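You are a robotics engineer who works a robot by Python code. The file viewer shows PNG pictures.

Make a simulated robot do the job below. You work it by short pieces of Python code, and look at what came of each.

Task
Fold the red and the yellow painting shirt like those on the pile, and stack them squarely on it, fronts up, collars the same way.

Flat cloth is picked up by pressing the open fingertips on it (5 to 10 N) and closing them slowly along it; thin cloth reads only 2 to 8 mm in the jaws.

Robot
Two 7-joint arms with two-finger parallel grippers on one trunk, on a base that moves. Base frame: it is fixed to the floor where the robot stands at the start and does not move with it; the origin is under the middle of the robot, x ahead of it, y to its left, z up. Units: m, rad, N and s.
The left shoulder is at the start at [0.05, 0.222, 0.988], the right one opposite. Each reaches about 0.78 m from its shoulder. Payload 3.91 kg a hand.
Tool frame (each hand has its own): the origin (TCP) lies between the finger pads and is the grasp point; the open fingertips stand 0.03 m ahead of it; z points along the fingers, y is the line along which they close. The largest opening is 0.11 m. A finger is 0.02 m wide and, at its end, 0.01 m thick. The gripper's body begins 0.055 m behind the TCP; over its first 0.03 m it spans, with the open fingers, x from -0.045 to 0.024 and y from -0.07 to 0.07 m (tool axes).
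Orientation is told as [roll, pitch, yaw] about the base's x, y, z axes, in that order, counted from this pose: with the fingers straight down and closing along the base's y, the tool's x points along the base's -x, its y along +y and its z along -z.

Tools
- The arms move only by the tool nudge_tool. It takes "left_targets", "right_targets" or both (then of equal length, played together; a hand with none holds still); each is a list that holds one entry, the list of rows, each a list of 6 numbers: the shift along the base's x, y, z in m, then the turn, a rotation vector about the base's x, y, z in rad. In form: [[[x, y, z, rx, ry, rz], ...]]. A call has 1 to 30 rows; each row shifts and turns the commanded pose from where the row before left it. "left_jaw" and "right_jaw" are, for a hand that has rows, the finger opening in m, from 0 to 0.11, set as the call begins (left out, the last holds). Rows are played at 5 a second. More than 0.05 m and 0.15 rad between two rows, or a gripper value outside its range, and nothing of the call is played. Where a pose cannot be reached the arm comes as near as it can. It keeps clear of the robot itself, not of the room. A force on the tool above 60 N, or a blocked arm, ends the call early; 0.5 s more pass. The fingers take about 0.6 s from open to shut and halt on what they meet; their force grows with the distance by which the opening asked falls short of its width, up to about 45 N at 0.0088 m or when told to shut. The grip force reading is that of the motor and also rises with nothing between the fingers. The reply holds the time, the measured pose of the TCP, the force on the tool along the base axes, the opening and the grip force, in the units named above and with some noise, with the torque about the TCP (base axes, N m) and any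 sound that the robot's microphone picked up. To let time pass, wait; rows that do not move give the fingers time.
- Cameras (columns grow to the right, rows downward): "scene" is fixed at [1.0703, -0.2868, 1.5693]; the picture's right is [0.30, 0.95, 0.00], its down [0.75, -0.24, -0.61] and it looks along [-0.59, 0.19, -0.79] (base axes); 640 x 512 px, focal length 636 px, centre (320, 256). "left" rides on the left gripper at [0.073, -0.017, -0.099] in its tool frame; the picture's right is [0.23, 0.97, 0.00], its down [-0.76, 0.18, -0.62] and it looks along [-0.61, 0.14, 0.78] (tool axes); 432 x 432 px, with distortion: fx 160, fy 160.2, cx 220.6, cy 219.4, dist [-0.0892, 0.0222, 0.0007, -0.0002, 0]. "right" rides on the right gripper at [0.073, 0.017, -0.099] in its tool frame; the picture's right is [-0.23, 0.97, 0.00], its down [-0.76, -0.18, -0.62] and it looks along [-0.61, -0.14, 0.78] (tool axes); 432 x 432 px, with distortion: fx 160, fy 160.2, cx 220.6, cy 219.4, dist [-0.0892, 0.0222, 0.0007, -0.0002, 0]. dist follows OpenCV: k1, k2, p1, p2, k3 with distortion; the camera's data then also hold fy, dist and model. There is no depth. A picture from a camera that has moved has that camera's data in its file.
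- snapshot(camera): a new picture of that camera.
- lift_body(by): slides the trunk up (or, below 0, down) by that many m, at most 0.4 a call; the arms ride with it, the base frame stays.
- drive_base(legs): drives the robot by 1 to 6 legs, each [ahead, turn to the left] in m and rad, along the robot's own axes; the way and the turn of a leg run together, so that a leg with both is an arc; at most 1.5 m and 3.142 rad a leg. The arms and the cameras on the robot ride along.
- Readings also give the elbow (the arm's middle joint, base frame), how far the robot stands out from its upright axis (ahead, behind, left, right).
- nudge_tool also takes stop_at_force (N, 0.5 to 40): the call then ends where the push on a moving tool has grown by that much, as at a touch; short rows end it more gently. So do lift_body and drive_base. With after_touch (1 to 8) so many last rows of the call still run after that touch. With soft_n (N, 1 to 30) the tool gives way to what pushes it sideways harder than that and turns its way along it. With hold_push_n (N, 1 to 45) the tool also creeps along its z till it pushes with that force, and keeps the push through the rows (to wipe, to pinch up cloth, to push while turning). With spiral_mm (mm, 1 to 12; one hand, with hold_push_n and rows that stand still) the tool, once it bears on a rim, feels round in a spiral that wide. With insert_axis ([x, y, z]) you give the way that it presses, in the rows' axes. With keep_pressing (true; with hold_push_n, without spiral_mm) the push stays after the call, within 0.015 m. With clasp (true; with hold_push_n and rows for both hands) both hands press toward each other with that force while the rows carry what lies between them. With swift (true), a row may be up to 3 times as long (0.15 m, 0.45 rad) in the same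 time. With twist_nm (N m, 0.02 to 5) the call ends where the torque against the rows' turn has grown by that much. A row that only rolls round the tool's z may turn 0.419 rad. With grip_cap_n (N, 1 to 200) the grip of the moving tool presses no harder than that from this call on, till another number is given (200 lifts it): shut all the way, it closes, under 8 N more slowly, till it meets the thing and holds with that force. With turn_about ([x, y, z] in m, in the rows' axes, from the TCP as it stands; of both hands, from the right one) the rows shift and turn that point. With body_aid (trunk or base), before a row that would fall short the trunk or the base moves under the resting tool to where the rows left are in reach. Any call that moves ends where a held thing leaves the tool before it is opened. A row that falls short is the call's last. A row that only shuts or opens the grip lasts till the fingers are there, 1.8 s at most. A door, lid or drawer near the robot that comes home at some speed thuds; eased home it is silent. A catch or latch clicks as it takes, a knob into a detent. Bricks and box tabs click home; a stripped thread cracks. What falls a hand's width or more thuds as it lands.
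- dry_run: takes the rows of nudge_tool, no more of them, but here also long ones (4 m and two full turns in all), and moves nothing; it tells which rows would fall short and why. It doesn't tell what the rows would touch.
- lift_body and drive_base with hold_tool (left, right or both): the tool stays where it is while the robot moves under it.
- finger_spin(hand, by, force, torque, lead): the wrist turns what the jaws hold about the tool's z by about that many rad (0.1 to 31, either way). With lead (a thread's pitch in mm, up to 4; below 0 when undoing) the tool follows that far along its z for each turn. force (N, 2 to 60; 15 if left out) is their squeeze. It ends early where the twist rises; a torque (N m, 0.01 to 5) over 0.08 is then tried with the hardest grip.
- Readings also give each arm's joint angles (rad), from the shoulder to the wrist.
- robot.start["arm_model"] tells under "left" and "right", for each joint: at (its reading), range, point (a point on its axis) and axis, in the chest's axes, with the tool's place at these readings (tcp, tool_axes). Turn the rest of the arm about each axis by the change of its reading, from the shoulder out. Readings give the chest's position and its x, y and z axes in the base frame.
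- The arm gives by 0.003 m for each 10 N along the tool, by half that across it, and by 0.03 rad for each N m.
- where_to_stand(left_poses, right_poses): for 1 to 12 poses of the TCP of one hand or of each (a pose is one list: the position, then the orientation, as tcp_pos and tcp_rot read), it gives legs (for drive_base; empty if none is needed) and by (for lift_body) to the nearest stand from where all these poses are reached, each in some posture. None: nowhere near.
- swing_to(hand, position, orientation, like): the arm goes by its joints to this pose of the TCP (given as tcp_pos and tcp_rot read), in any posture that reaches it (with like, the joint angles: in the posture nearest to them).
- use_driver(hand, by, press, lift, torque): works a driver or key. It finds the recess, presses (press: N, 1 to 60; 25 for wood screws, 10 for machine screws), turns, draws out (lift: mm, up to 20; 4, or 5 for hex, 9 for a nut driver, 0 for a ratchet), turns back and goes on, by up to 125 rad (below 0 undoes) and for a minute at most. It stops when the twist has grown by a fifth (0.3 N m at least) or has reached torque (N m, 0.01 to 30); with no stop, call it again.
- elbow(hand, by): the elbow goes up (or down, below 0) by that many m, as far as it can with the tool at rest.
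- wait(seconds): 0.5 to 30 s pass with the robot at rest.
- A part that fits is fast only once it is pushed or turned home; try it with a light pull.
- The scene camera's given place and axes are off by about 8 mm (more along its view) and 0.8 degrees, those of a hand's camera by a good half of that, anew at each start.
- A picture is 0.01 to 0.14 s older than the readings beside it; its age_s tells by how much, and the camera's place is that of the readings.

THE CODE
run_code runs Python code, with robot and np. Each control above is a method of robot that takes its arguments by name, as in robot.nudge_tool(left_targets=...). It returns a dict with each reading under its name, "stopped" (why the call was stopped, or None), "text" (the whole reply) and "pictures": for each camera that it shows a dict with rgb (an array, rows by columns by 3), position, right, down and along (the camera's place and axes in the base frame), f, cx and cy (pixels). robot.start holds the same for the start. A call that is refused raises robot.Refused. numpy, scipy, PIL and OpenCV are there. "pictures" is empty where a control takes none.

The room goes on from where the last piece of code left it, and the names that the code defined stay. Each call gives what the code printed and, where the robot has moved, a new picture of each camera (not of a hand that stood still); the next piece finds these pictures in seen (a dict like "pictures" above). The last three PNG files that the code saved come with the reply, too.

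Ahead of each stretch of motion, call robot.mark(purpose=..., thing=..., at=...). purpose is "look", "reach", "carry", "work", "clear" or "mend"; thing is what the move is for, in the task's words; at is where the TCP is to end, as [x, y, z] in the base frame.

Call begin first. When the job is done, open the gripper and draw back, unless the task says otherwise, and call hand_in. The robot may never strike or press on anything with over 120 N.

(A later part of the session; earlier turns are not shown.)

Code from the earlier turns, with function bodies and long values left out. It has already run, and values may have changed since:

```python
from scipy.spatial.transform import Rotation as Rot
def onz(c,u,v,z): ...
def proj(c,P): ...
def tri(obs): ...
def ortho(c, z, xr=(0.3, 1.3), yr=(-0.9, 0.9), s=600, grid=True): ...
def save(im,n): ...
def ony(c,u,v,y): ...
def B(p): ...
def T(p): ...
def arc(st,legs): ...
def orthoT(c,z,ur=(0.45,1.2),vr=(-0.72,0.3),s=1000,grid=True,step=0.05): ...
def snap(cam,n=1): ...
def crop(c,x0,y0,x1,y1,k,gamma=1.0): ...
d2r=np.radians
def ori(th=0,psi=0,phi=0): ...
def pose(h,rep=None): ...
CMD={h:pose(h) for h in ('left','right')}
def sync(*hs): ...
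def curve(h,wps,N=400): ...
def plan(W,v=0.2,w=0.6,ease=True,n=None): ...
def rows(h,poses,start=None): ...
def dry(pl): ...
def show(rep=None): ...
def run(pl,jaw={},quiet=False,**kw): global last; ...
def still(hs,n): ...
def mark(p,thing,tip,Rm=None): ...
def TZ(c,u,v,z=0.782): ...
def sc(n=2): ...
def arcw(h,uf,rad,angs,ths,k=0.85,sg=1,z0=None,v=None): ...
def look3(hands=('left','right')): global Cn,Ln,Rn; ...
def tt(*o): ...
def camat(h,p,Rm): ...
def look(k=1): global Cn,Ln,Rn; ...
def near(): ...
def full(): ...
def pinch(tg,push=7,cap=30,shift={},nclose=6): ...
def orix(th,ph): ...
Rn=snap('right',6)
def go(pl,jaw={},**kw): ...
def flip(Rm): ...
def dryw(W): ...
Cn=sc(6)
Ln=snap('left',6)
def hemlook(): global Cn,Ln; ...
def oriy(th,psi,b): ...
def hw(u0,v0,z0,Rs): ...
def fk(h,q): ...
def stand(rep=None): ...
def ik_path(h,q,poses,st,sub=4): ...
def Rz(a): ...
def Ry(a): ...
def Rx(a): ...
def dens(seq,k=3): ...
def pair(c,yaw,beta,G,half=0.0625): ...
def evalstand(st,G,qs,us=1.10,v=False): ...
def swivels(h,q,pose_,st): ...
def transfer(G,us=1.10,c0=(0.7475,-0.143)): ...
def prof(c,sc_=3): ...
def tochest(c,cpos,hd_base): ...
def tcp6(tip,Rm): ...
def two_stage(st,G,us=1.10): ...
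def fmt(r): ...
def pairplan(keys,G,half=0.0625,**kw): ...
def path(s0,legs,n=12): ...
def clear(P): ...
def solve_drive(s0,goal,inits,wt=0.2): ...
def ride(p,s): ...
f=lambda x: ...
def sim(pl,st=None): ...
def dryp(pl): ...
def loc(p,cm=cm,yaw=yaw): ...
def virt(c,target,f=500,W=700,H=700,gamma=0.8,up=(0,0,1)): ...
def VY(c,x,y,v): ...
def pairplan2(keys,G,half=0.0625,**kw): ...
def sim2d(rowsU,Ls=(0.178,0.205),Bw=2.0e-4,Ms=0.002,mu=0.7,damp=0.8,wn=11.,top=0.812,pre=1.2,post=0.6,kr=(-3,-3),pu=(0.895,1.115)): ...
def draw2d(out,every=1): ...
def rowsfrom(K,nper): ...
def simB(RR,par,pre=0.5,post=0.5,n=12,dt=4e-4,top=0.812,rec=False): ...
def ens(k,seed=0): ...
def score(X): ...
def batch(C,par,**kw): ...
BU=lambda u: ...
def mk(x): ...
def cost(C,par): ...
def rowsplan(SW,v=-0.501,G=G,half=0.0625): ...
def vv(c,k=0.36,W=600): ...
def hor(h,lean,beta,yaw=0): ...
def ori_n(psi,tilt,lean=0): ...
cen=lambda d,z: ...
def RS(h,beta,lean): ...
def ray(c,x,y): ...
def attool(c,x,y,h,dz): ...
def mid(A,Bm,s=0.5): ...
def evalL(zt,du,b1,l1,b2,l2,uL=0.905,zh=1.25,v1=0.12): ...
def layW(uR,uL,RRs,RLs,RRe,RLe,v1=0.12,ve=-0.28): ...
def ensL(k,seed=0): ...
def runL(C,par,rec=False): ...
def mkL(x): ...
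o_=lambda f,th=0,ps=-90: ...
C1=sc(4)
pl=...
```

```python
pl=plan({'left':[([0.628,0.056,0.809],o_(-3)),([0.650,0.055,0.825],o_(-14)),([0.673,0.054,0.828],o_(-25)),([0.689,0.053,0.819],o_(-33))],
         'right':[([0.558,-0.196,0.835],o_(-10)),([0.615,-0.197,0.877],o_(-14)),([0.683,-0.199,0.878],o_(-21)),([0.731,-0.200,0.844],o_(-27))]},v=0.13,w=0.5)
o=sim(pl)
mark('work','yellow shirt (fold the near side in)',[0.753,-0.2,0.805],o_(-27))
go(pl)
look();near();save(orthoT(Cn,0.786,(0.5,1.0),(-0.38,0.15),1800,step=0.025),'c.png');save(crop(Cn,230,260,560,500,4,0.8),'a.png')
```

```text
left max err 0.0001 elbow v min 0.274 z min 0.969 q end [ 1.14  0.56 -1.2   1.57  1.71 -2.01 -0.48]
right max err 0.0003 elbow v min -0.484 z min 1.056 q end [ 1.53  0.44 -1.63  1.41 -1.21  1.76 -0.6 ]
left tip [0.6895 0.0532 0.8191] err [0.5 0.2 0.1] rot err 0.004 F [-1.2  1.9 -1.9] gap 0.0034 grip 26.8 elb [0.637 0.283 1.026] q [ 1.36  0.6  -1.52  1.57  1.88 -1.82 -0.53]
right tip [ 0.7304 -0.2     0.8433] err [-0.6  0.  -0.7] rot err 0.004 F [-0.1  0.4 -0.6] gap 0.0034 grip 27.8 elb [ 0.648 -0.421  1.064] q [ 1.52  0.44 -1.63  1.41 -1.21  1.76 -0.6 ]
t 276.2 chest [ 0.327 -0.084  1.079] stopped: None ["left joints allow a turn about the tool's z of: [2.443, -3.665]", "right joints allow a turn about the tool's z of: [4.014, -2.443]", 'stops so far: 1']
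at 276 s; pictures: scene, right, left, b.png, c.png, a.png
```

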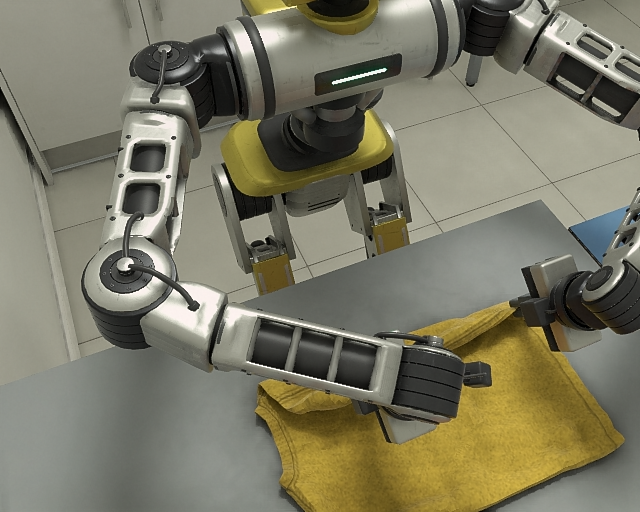

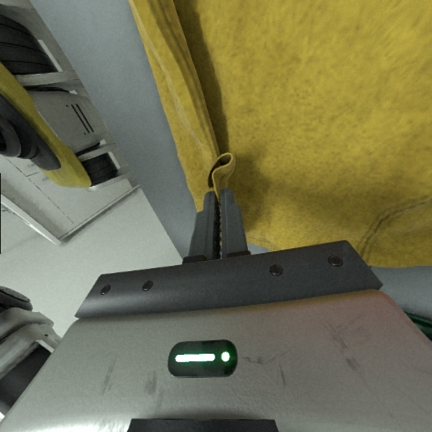

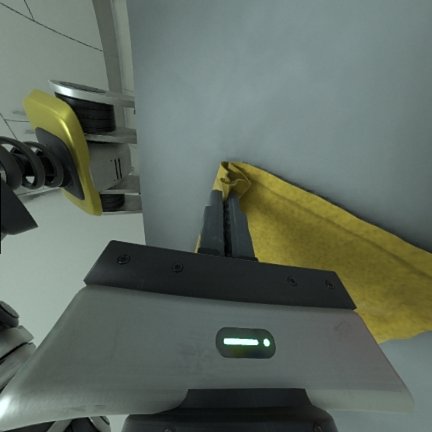

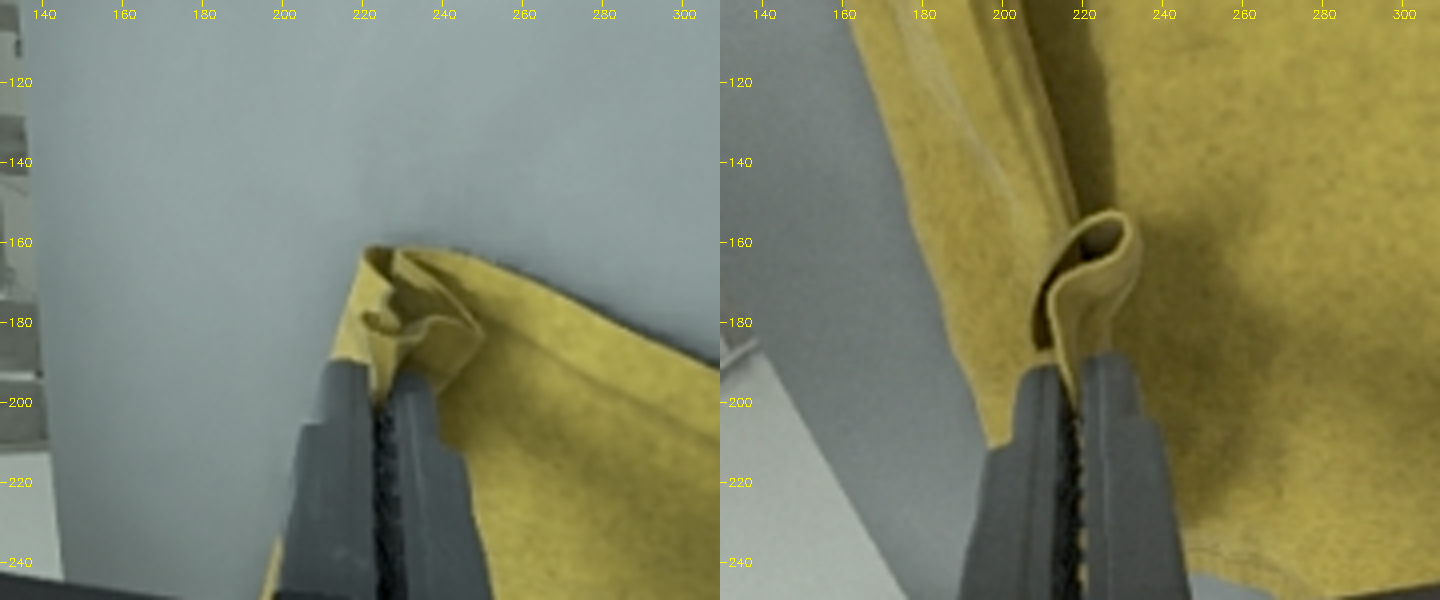

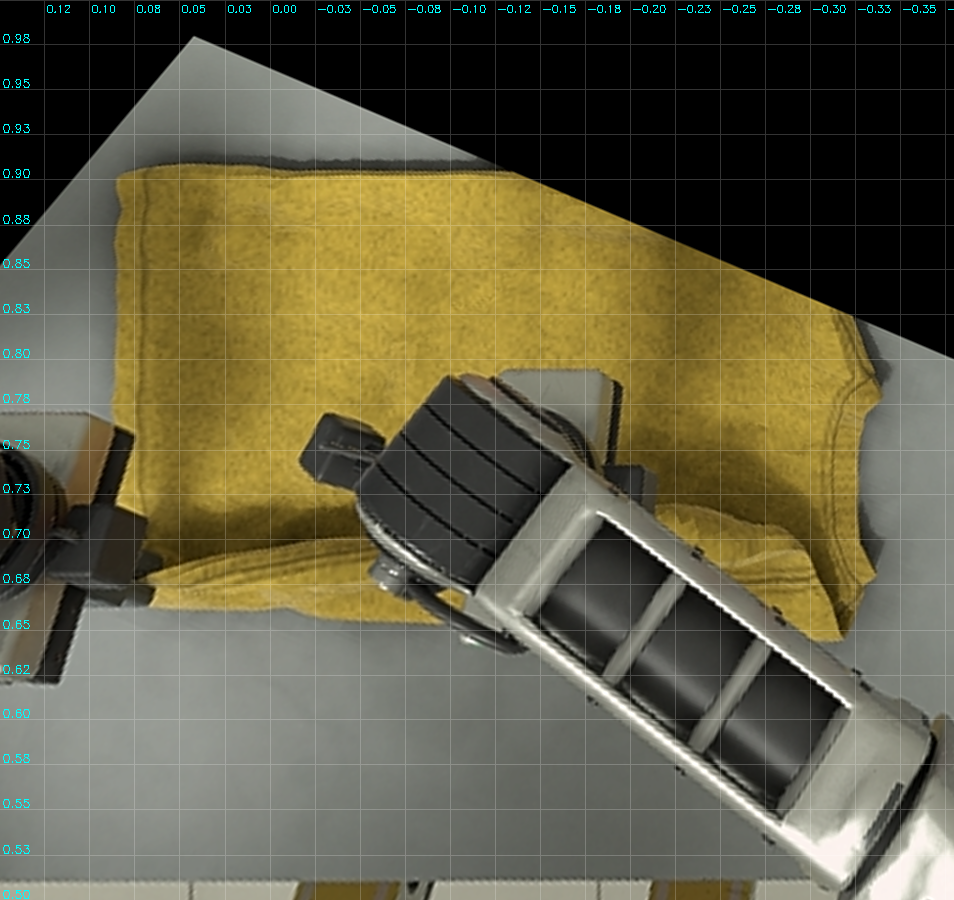

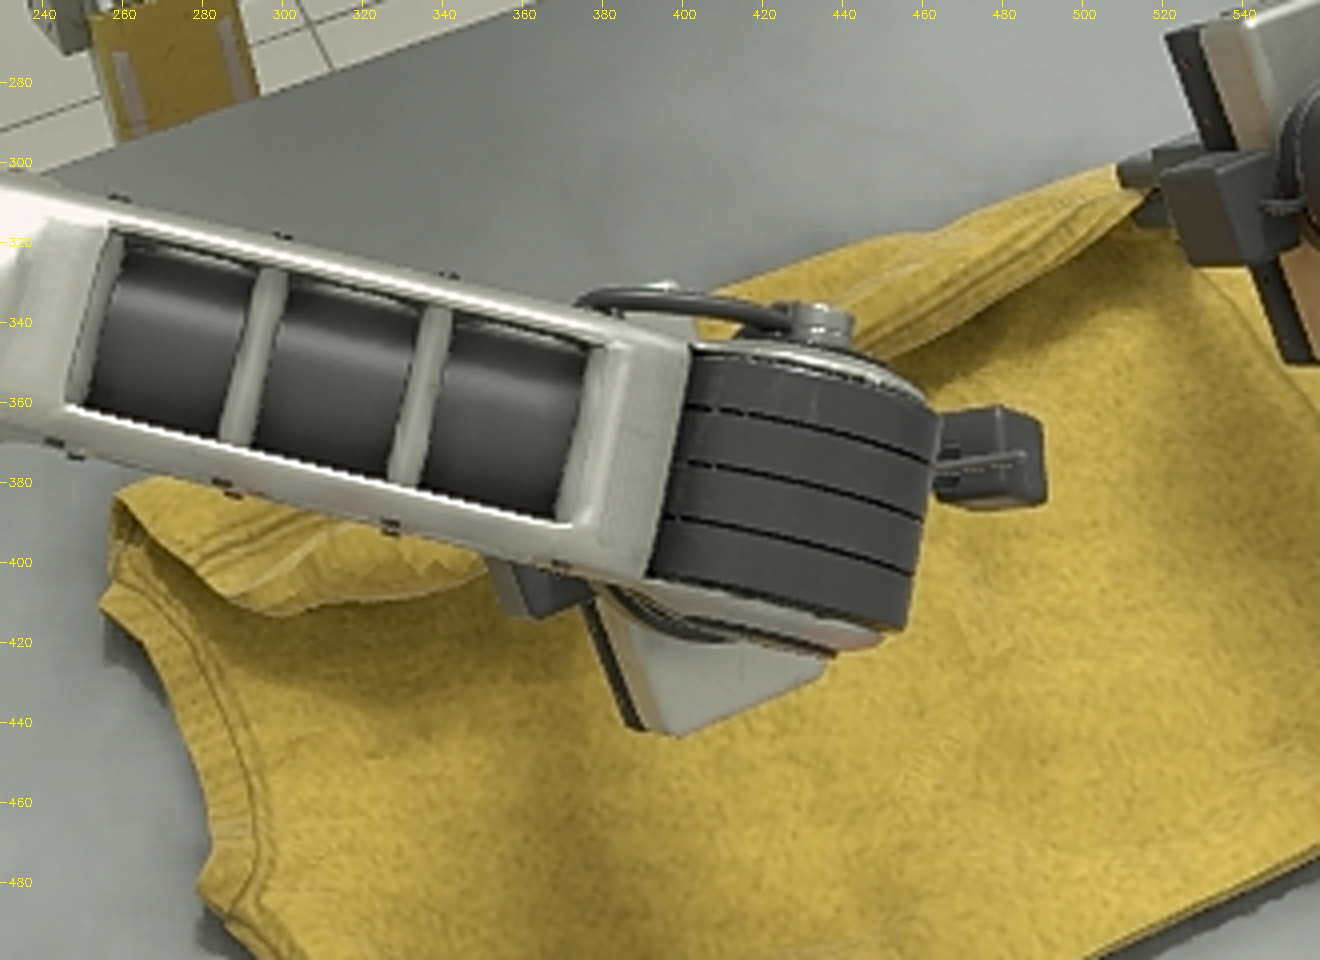

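```python
pl=plan({'left':[([0.694,0.053,0.807],o_(-33)),([0.696,0.053,0.797],o_(-33))],
         'right':[([0.743,-0.201,0.825],o_(-28)),([0.750,-0.202,0.806],o_(-28))]},v=0.08,w=0.4)
go(pl,quiet=True)
pl=plan({'left':[([0.711,0.054,0.80],o_(-29)),([0.731,0.055,0.797],o_(-20)),([0.752,0.056,0.80],o_(-10)),([0.80,0.058,0.84],o_(-3))],
         'right':[([0.764,-0.202,0.810],o_(-24)),([0.780,-0.202,0.806],o_(-17)),([0.797,-0.202,0.808],o_(-9)),([0.84,-0.205,0.86],o_(3))]},v=0.08,w=0.5)
pl={h:[CMD[h]]+pl[h] for h in pl}
mark('clear','yellow shirt',*pl['left'][-1])
go(pl,jaw={'left':0.014,'right':0.014})
look();save(orthoT(Cn,0.786,(0.5,1.0),(-0.38,0.15),1800,step=0.025),'c.png')
save(np.hstack([crop(Ln,60,60,400,260,3,0.7),crop(Rn,100,60,340,260,3,0.7)]),'b.png')
save(np.hstack([orthoT(c,0.79,(0.6,1.04),(-0.36,0.12),1800,step=0.025) for c in (Ln,Rn)]),'a.png')
```

```text
left tip [0.8007 0.0578 0.8398] err [ 0.7 -0.2 -0.2] rot err 0.003 F [-0.3  1.2 -0.9] gap 0.0143 grip 0.0 elb [0.637 0.288 1.056] q [ 1.48  0.62 -1.5   1.59  1.54 -1.61 -0.58]
right tip [ 0.8403 -0.2046  0.8597] err [ 0.3  0.4 -0.3] rot err 0.005 F [ 0.3  0.1 -2.4] gap 0.0143 grip 0.0 elb [ 0.645 -0.427  1.094] q [ 1.63  0.46 -1.66  1.44 -1.55  1.48 -0.62]
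t 284.9 chest [ 0.327 -0.084  1.079] stopped: None ["left joints allow a turn about the tool's z of: [2.269, -3.491]", "right joints allow a turn about the tool's z of: [3.665, -2.269]", 'stops so far: 1']
at 285 s; pictures: scene, right, left, c.png, b.png, a.png
```

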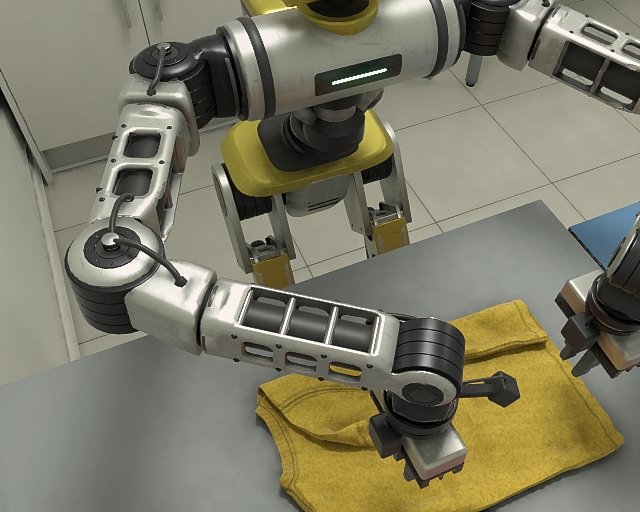

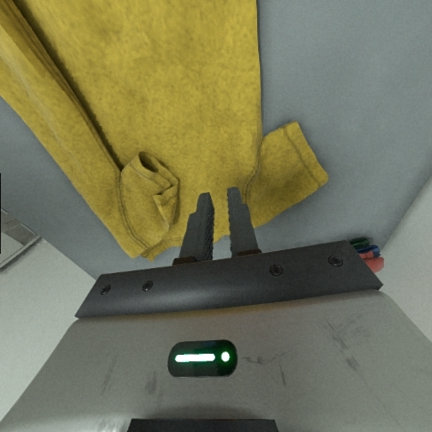

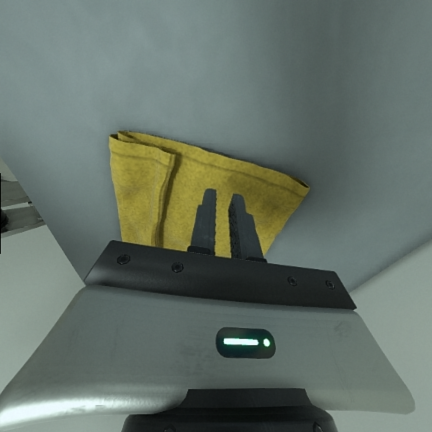

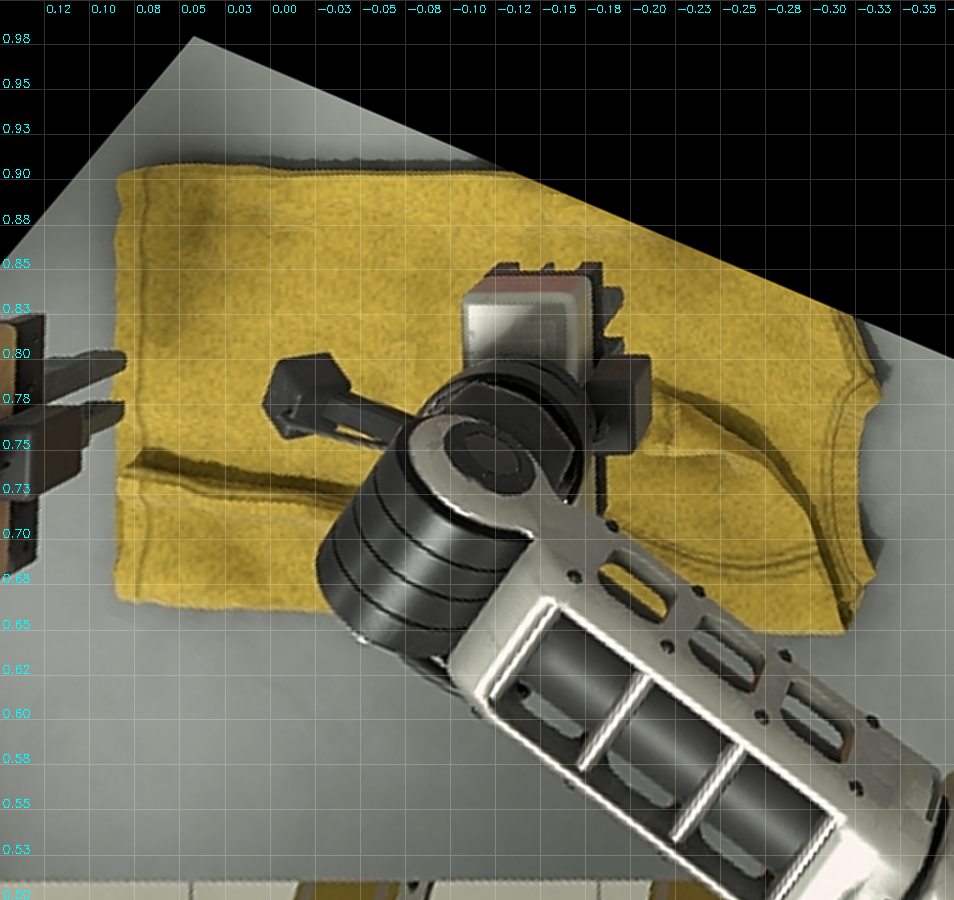

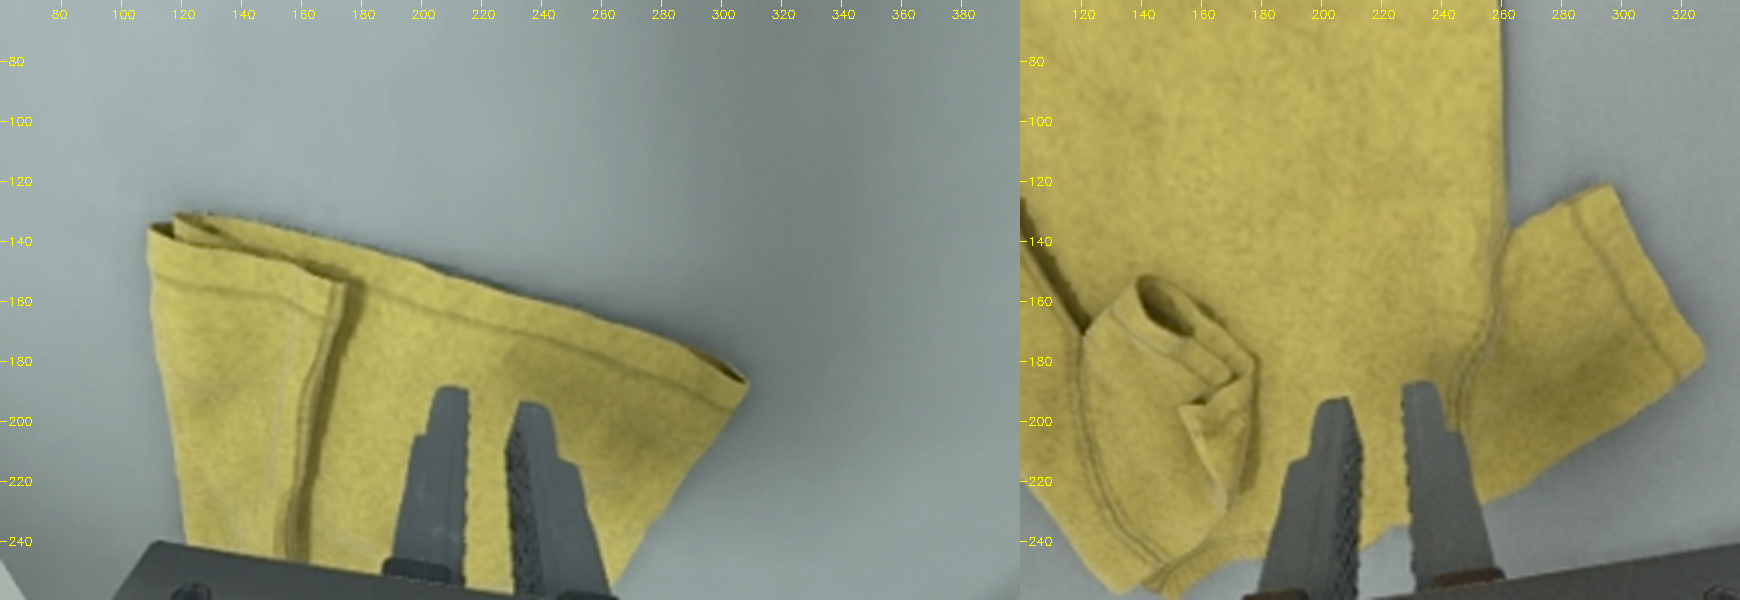

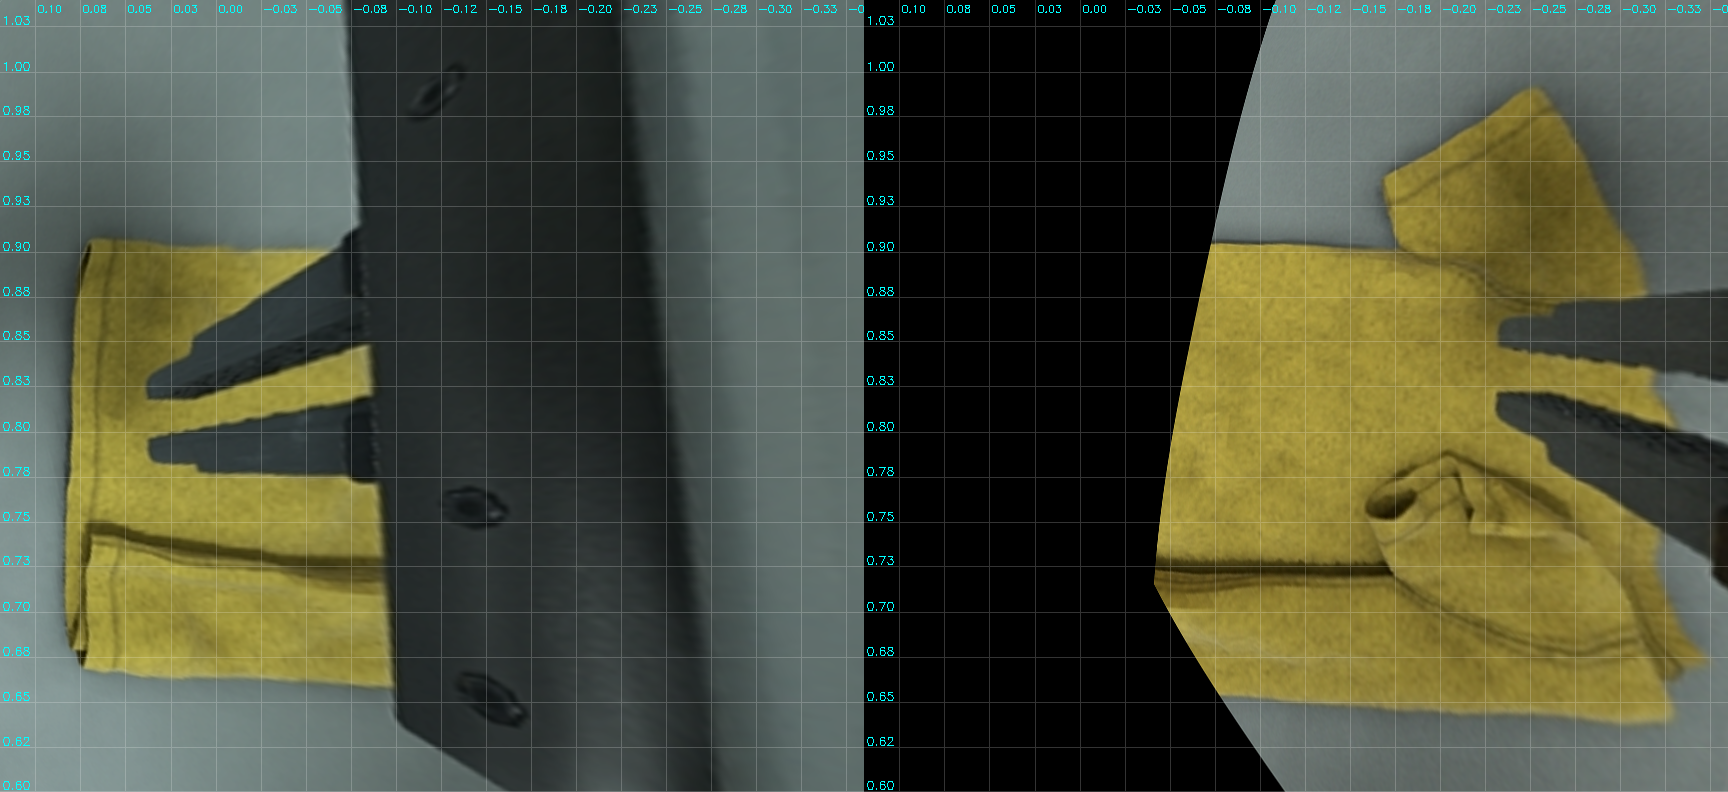

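```python
print(TZ(Rn,296,122,0.785),TZ(Rn,328,178,0.785),TZ(Ln,308,187,0.785),TZ(Ln,285,217,0.785))
mark('reach','yellow shirt (far side)',[0.894,0.055,0.786],o_(-3))
last=robot.drive_base(legs=[[0.045,0.0]]); sync(); print(stand(),last['stopped'])
RfR=Rot.from_euler('y',d2r(2)).as_matrix()@ori(-8,-90); RfL=o_(-3)
print(RfR[:,2].round(2),RfL[:,2].round(2))
pl=plan({'left':[([0.885,0.055,0.83],RfL),([0.893,0.053,0.808],RfL)],'right':[([0.94,-0.208,0.84],RfR),([0.957,-0.207,0.808],RfR)]},v=0.15,w=0.6)
o=sim(pl)
go(pl,jaw={'left':0.034,'right':0.036})
look();near()
save(np.hstack([orthoT(Ln,0.785,(0.8,1.02),(-0.06,0.14),3000,step=0.02),orthoT(Rn,0.785,(0.8,1.02),(-0.32,-0.08),3000,step=0.02)]),'a.png')
```

```text
[ 0.9434 -0.1708  0.785 ] [ 0.9947 -0.2542  0.785 ] [0.9077 0.0684 0.785 ] [0.9011 0.0178 0.785 ]
(array([ 0.37078399, -0.08520113,  1.0788    ]), np.float64(-1.3211121701681925)) None
[-0.03  0.14 -0.99] [-0.05 -0.   -1.  ]
left max err 0.0003 elbow v min 0.254 z min 1.044 q end [ 1.44  0.5  -1.53  1.31  1.5  -1.56 -0.73]
right max err 0.0001 elbow v min -0.423 z min 1.054 q end [ 1.49  0.24 -1.61  0.79 -1.45  1.43 -1.05]
left tip [0.8924 0.0529 0.8086] err [-0.6 -0.1  0.6] rot err 0.005 F [-0.2  2.2 -0.5] gap 0.0343 grip 0.1 elb [0.697 0.254 1.042] q [ 1.43  0.5  -1.51  1.31  1.49 -1.57 -0.74]
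right tip [ 0.957  -0.2073  0.808 ] err [-0.  -0.3  0. ] rot err 0.002 F [-1.6 -0.6  0.3] gap 0.0364 grip 0.0 elb [ 0.708 -0.365  1.053] q [ 1.48  0.24 -1.6   0.78 -1.45  1.44 -1.06]
t 287.5 chest [ 0.371 -0.085  1.079] stopped: None ["left joints allow a turn about the tool's z of: [2.269, -3.665]", "right joints allow a turn about the tool's z of: [4.014, -1.92]", 'stops so far: 1']
at 287 s; pictures: scene, right, left, b.png, a.png
```

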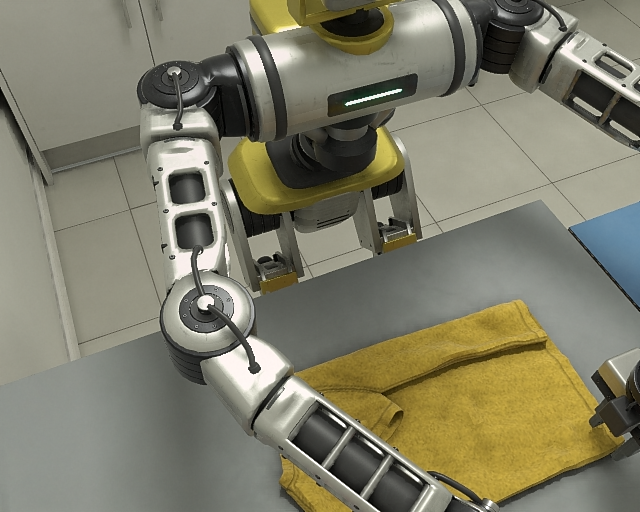

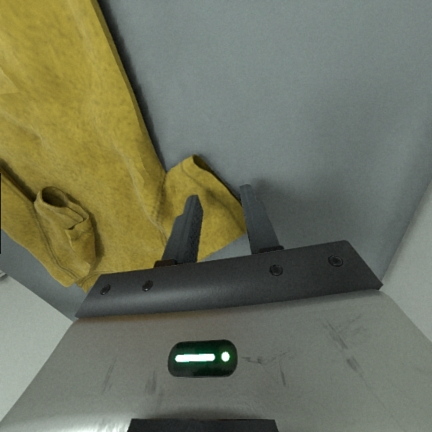

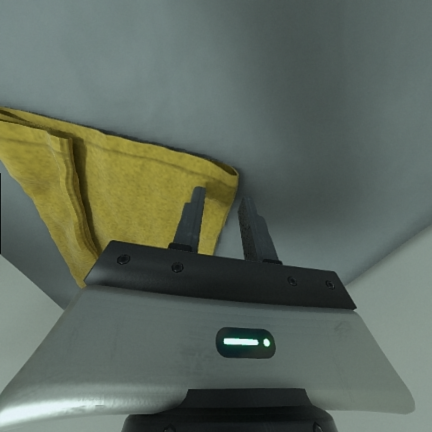

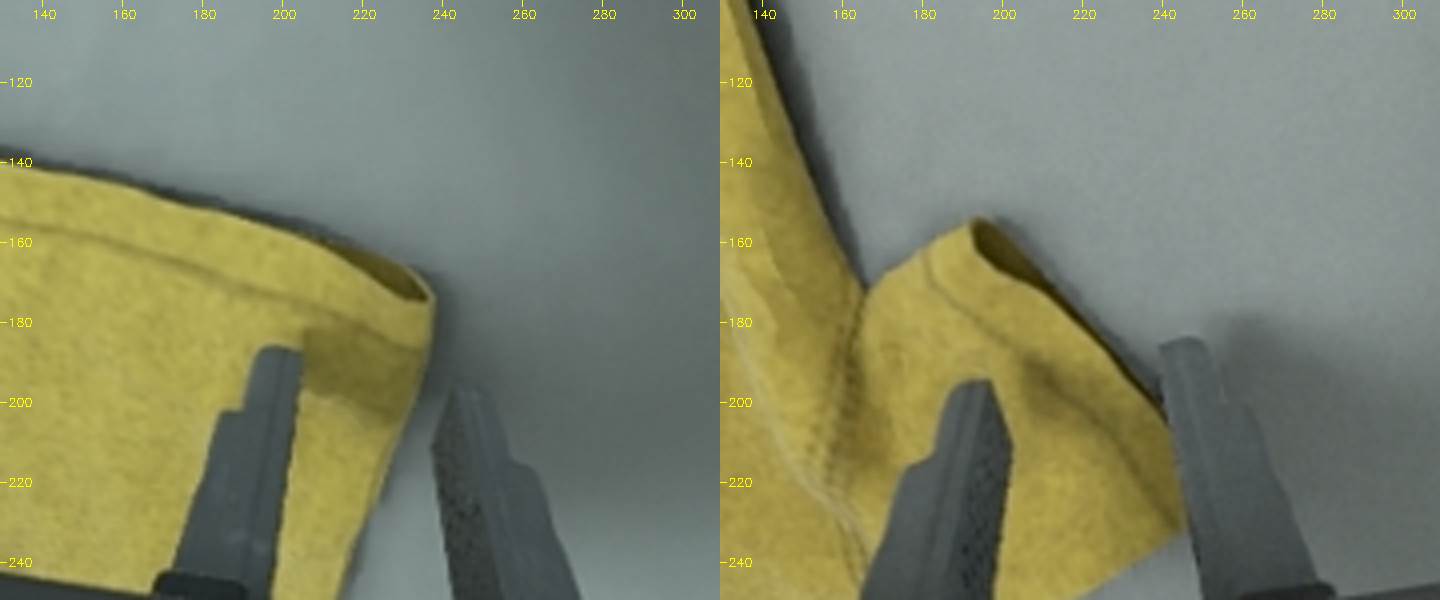

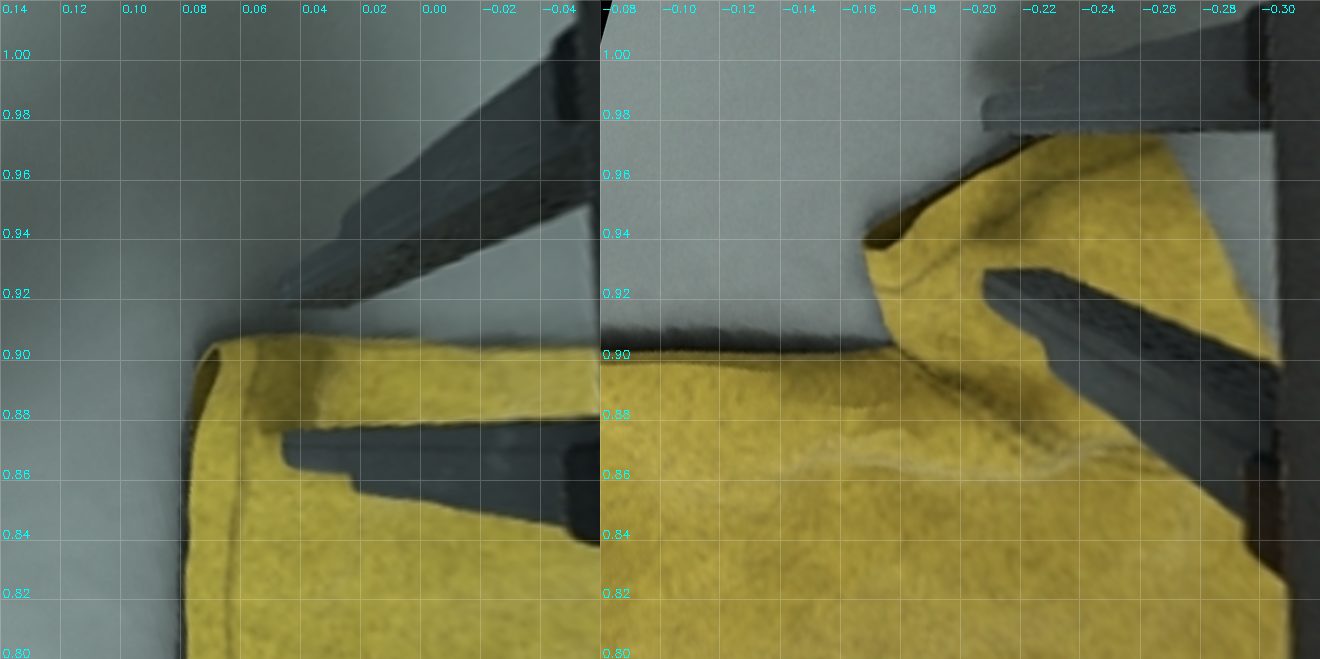

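```python
pinch({'left':np.array([0.895,0.049,0.786]),'right':np.array([0.958,-0.207,0.786])})
look();near();save(orthoT(Cn,0.786,(0.5,1.0),(-0.38,0.15),1800,step=0.025),'c.png')
save(np.hstack([orthoT(Ln,0.787,(0.64,1.0),(-0.1,0.12),2400,step=0.02),orthoT(Rn,0.787,(0.64,1.0),(-0.36,-0.08),2400,step=0.02)]),'a.png')
```

```text
left tip [0.895  0.0491 0.7813] err [-0.   0.1 -4.7] rot err 0.005 F [0.9 1.  6.2] gap 0.0343 grip 0.1 elb [0.698 0.247 1.028] q [ 1.38  0.47 -1.52  1.27  1.46 -1.52 -0.75]
right tip [ 0.9576 -0.2064  0.7817] err [-0.4  0.6 -4.3] rot err 0.002 F [-0.7 -1.6  7.8] gap 0.0364 grip 0.0 elb [ 0.707 -0.358  1.04 ] q [ 1.44  0.21 -1.61  0.73 -1.47  1.4  -1.08]
t 289.4 chest [ 0.37  -0.085  1.079] stopped: None ["left joints allow a turn about the tool's z of: [2.269, -3.665]", "right joints allow a turn about the tool's z of: [4.014, -1.92]", 'stops so far: 1']
left tip [0.8938 0.0483 0.7818] err [-1.2 -0.8  0.5] rot err 0.006 F [-1.1  1.4  7.2] gap 0.0026 grip 29.7 elb [0.698 0.248 1.028] q [ 1.38  0.48 -1.52  1.28  1.46 -1.52 -0.74]
right tip [ 0.9572 -0.2058  0.7823] err [-0.4  0.5  0.6] rot err 0.006 F [-1.  -1.3  7. ] gap 0.0029 grip 28.3 elb [ 0.707 -0.359  1.04 ] q [ 1.44  0.21 -1.61  0.74 -1.47  1.4  -1.08]
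t 292.0 chest [ 0.37  -0.085  1.079] stopped: None ["left joints allow a turn about the tool's z of: [2.269, -3.665]", "right joints allow a turn about the tool's z of: [4.014, -1.92]", 'stops so far: 1']
at 292 s; pictures: scene, right, left, b.png, c.png, a.png
```

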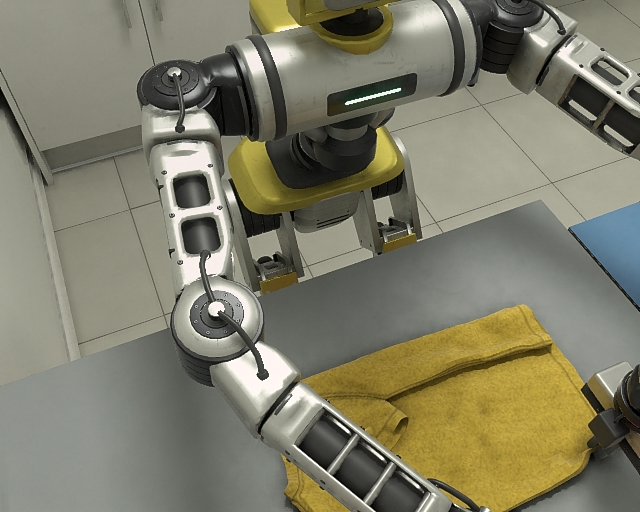

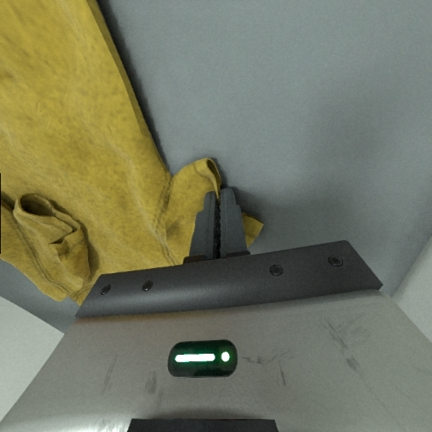

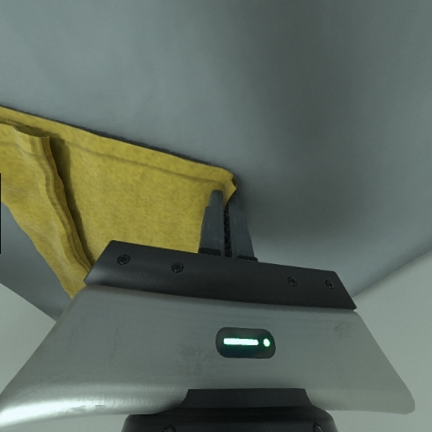

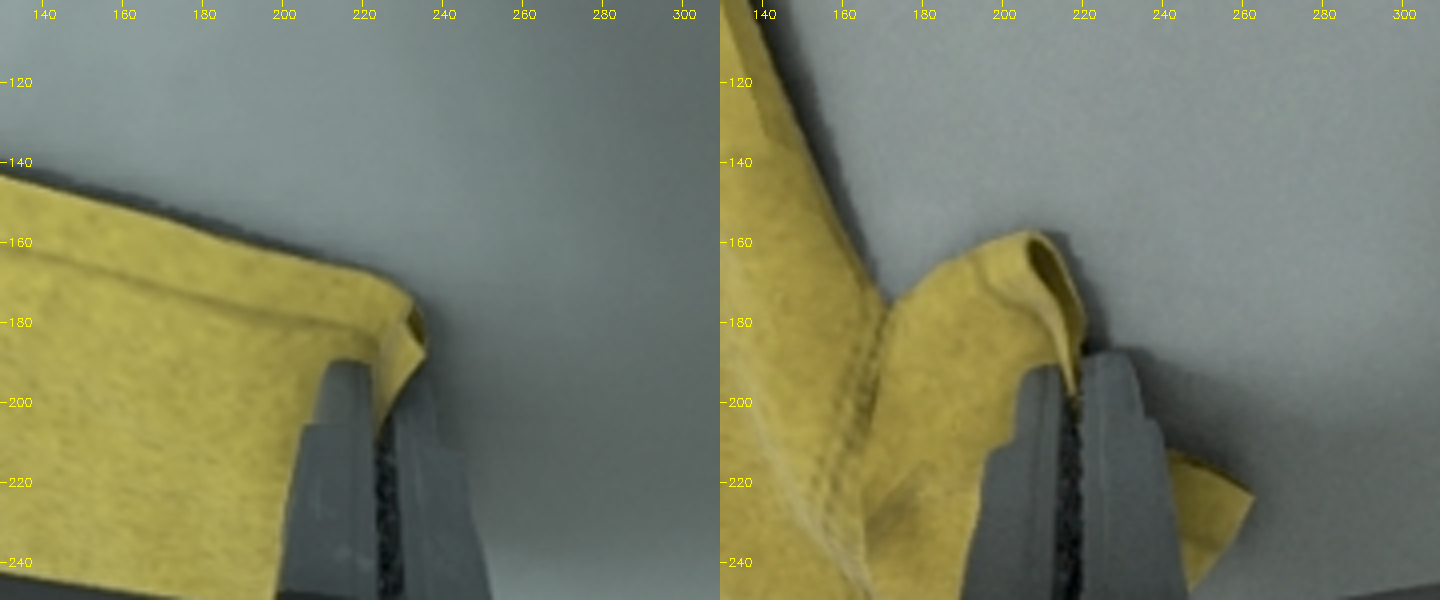

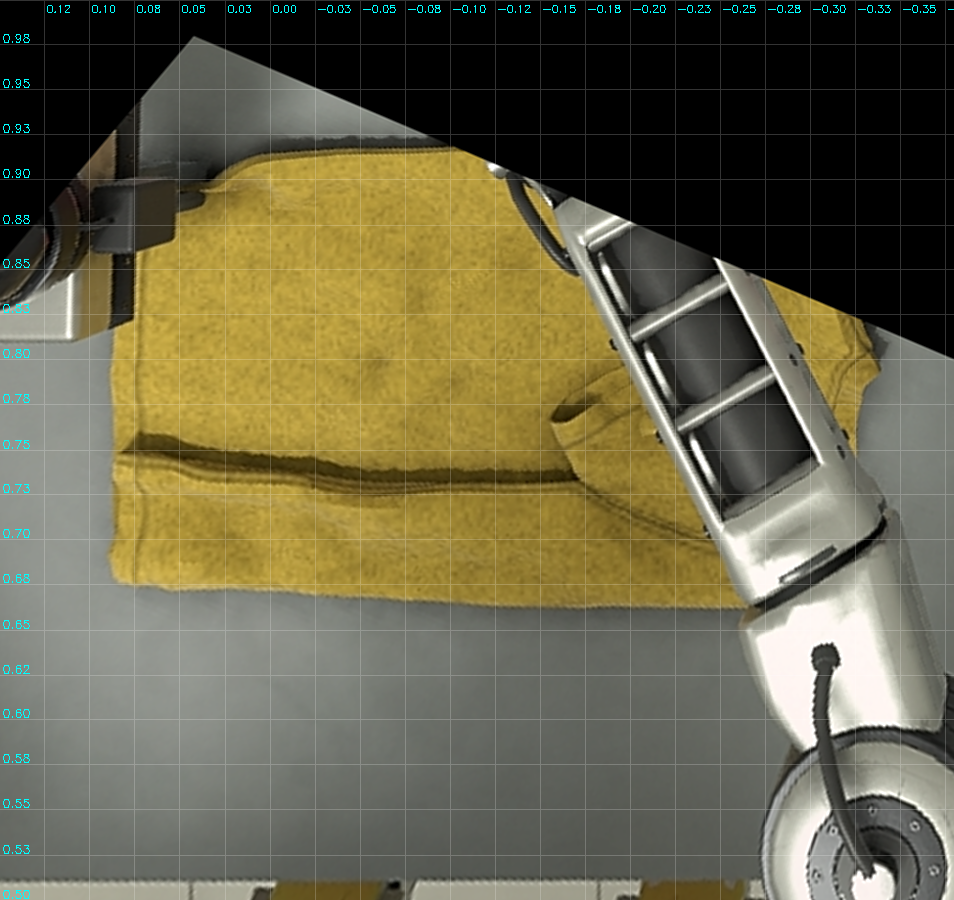

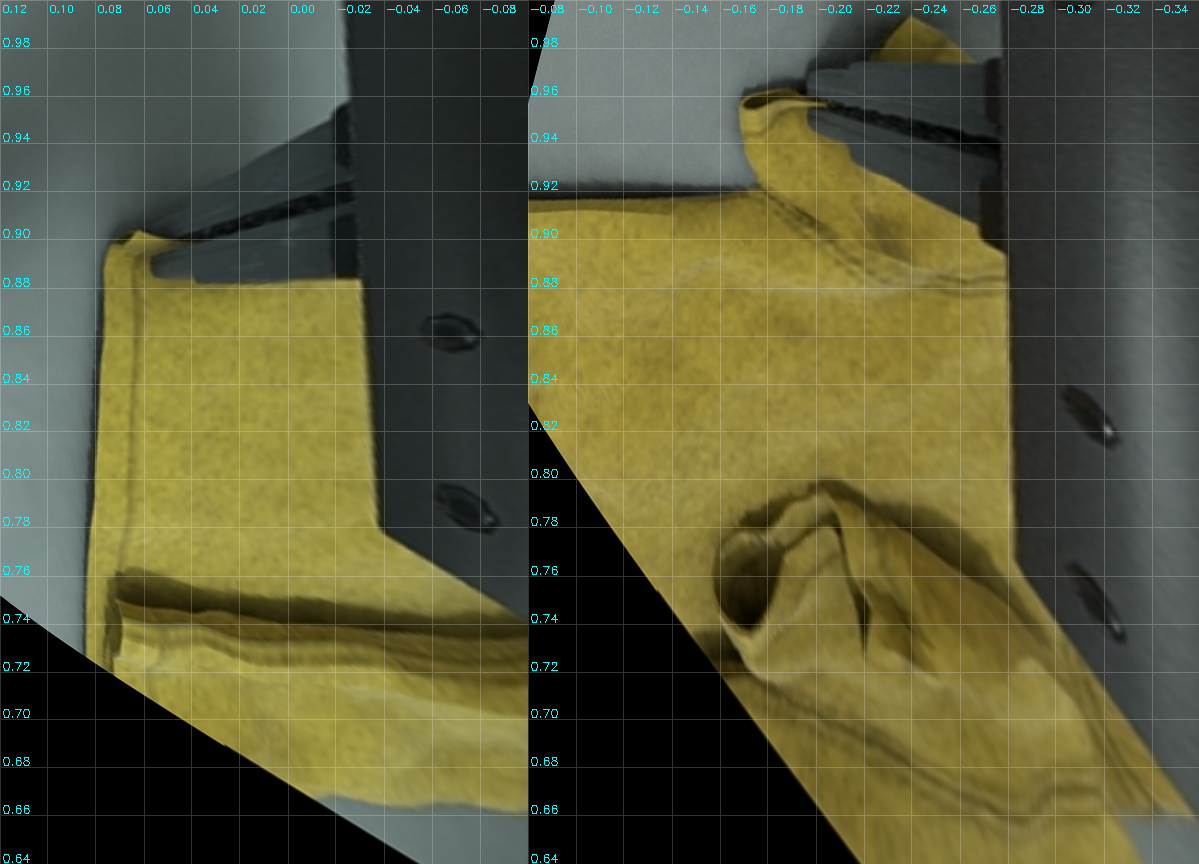

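```python
oR=lambda f,th=-4: Rot.from_euler('y',-d2r(f)).as_matrix()@ori(th,-90)
pl=plan({'left':[([0.887,0.048,0.808],o_(3)),([0.869,0.049,0.820],o_(14)),([0.850,0.050,0.822],o_(25)),([0.837,0.051,0.815],o_(33))],
         'right':[([0.937,-0.205,0.839],oR(3,-7)),([0.877,-0.203,0.882],oR(12,-5)),([0.806,-0.201,0.883],oR(21,-2)),([0.756,-0.199,0.850],oR(27,0))]},v=0.13,w=0.5)
o=sim(pl)
mark('work','yellow shirt (fold the far side in)',[0.736,-0.198,0.814],oR(27,0))
go(pl); sync()
look();near();save(orthoT(Cn,0.786,(0.5,1.0),(-0.38,0.15),1800,step=0.025),'c.png');save(crop(Cn,250,280,620,512,4,0.8),'a.png')
```

```text
left max err 0.0001 elbow v min 0.252 z min 1.031 q end [ 1.36  0.8  -1.63  2.15  0.76 -1.39 -0.1 ]
right max err 0.0003 elbow v min -0.488 z min 1.048 q end [ 1.64  0.67 -1.78  2.33 -2.12  1.46  0.13]
left tip [0.838  0.0512 0.8122] err [ 1.   0.2 -2.8] rot err 0.005 F [1.6 1.2 1.2] gap 0.0026 grip 29.4 elb [0.648 0.328 1.031] q [ 1.35  0.79 -1.64  2.14  0.75 -1.39 -0.1 ]
right tip [ 0.7566 -0.1991  0.8462] err [ 0.6 -0.1 -3.8] rot err 0.01 F [ 1.7  0.5 -0.7] gap 0.0029 grip 27.7 elb [ 0.656 -0.485  1.088] q [ 1.61  0.68 -1.78  2.33 -2.14  1.46  0.12]
t 295.4 chest [ 0.371 -0.085  1.082] stopped: None ["left joints allow a turn about the tool's z of: [3.491, -4.363]", "right joints allow a turn about the tool's z of: [3.316, -3.491]", 'stops so far: 1']
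at 295 s; pictures: scene, right, left, b.png, c.png, a.png
```

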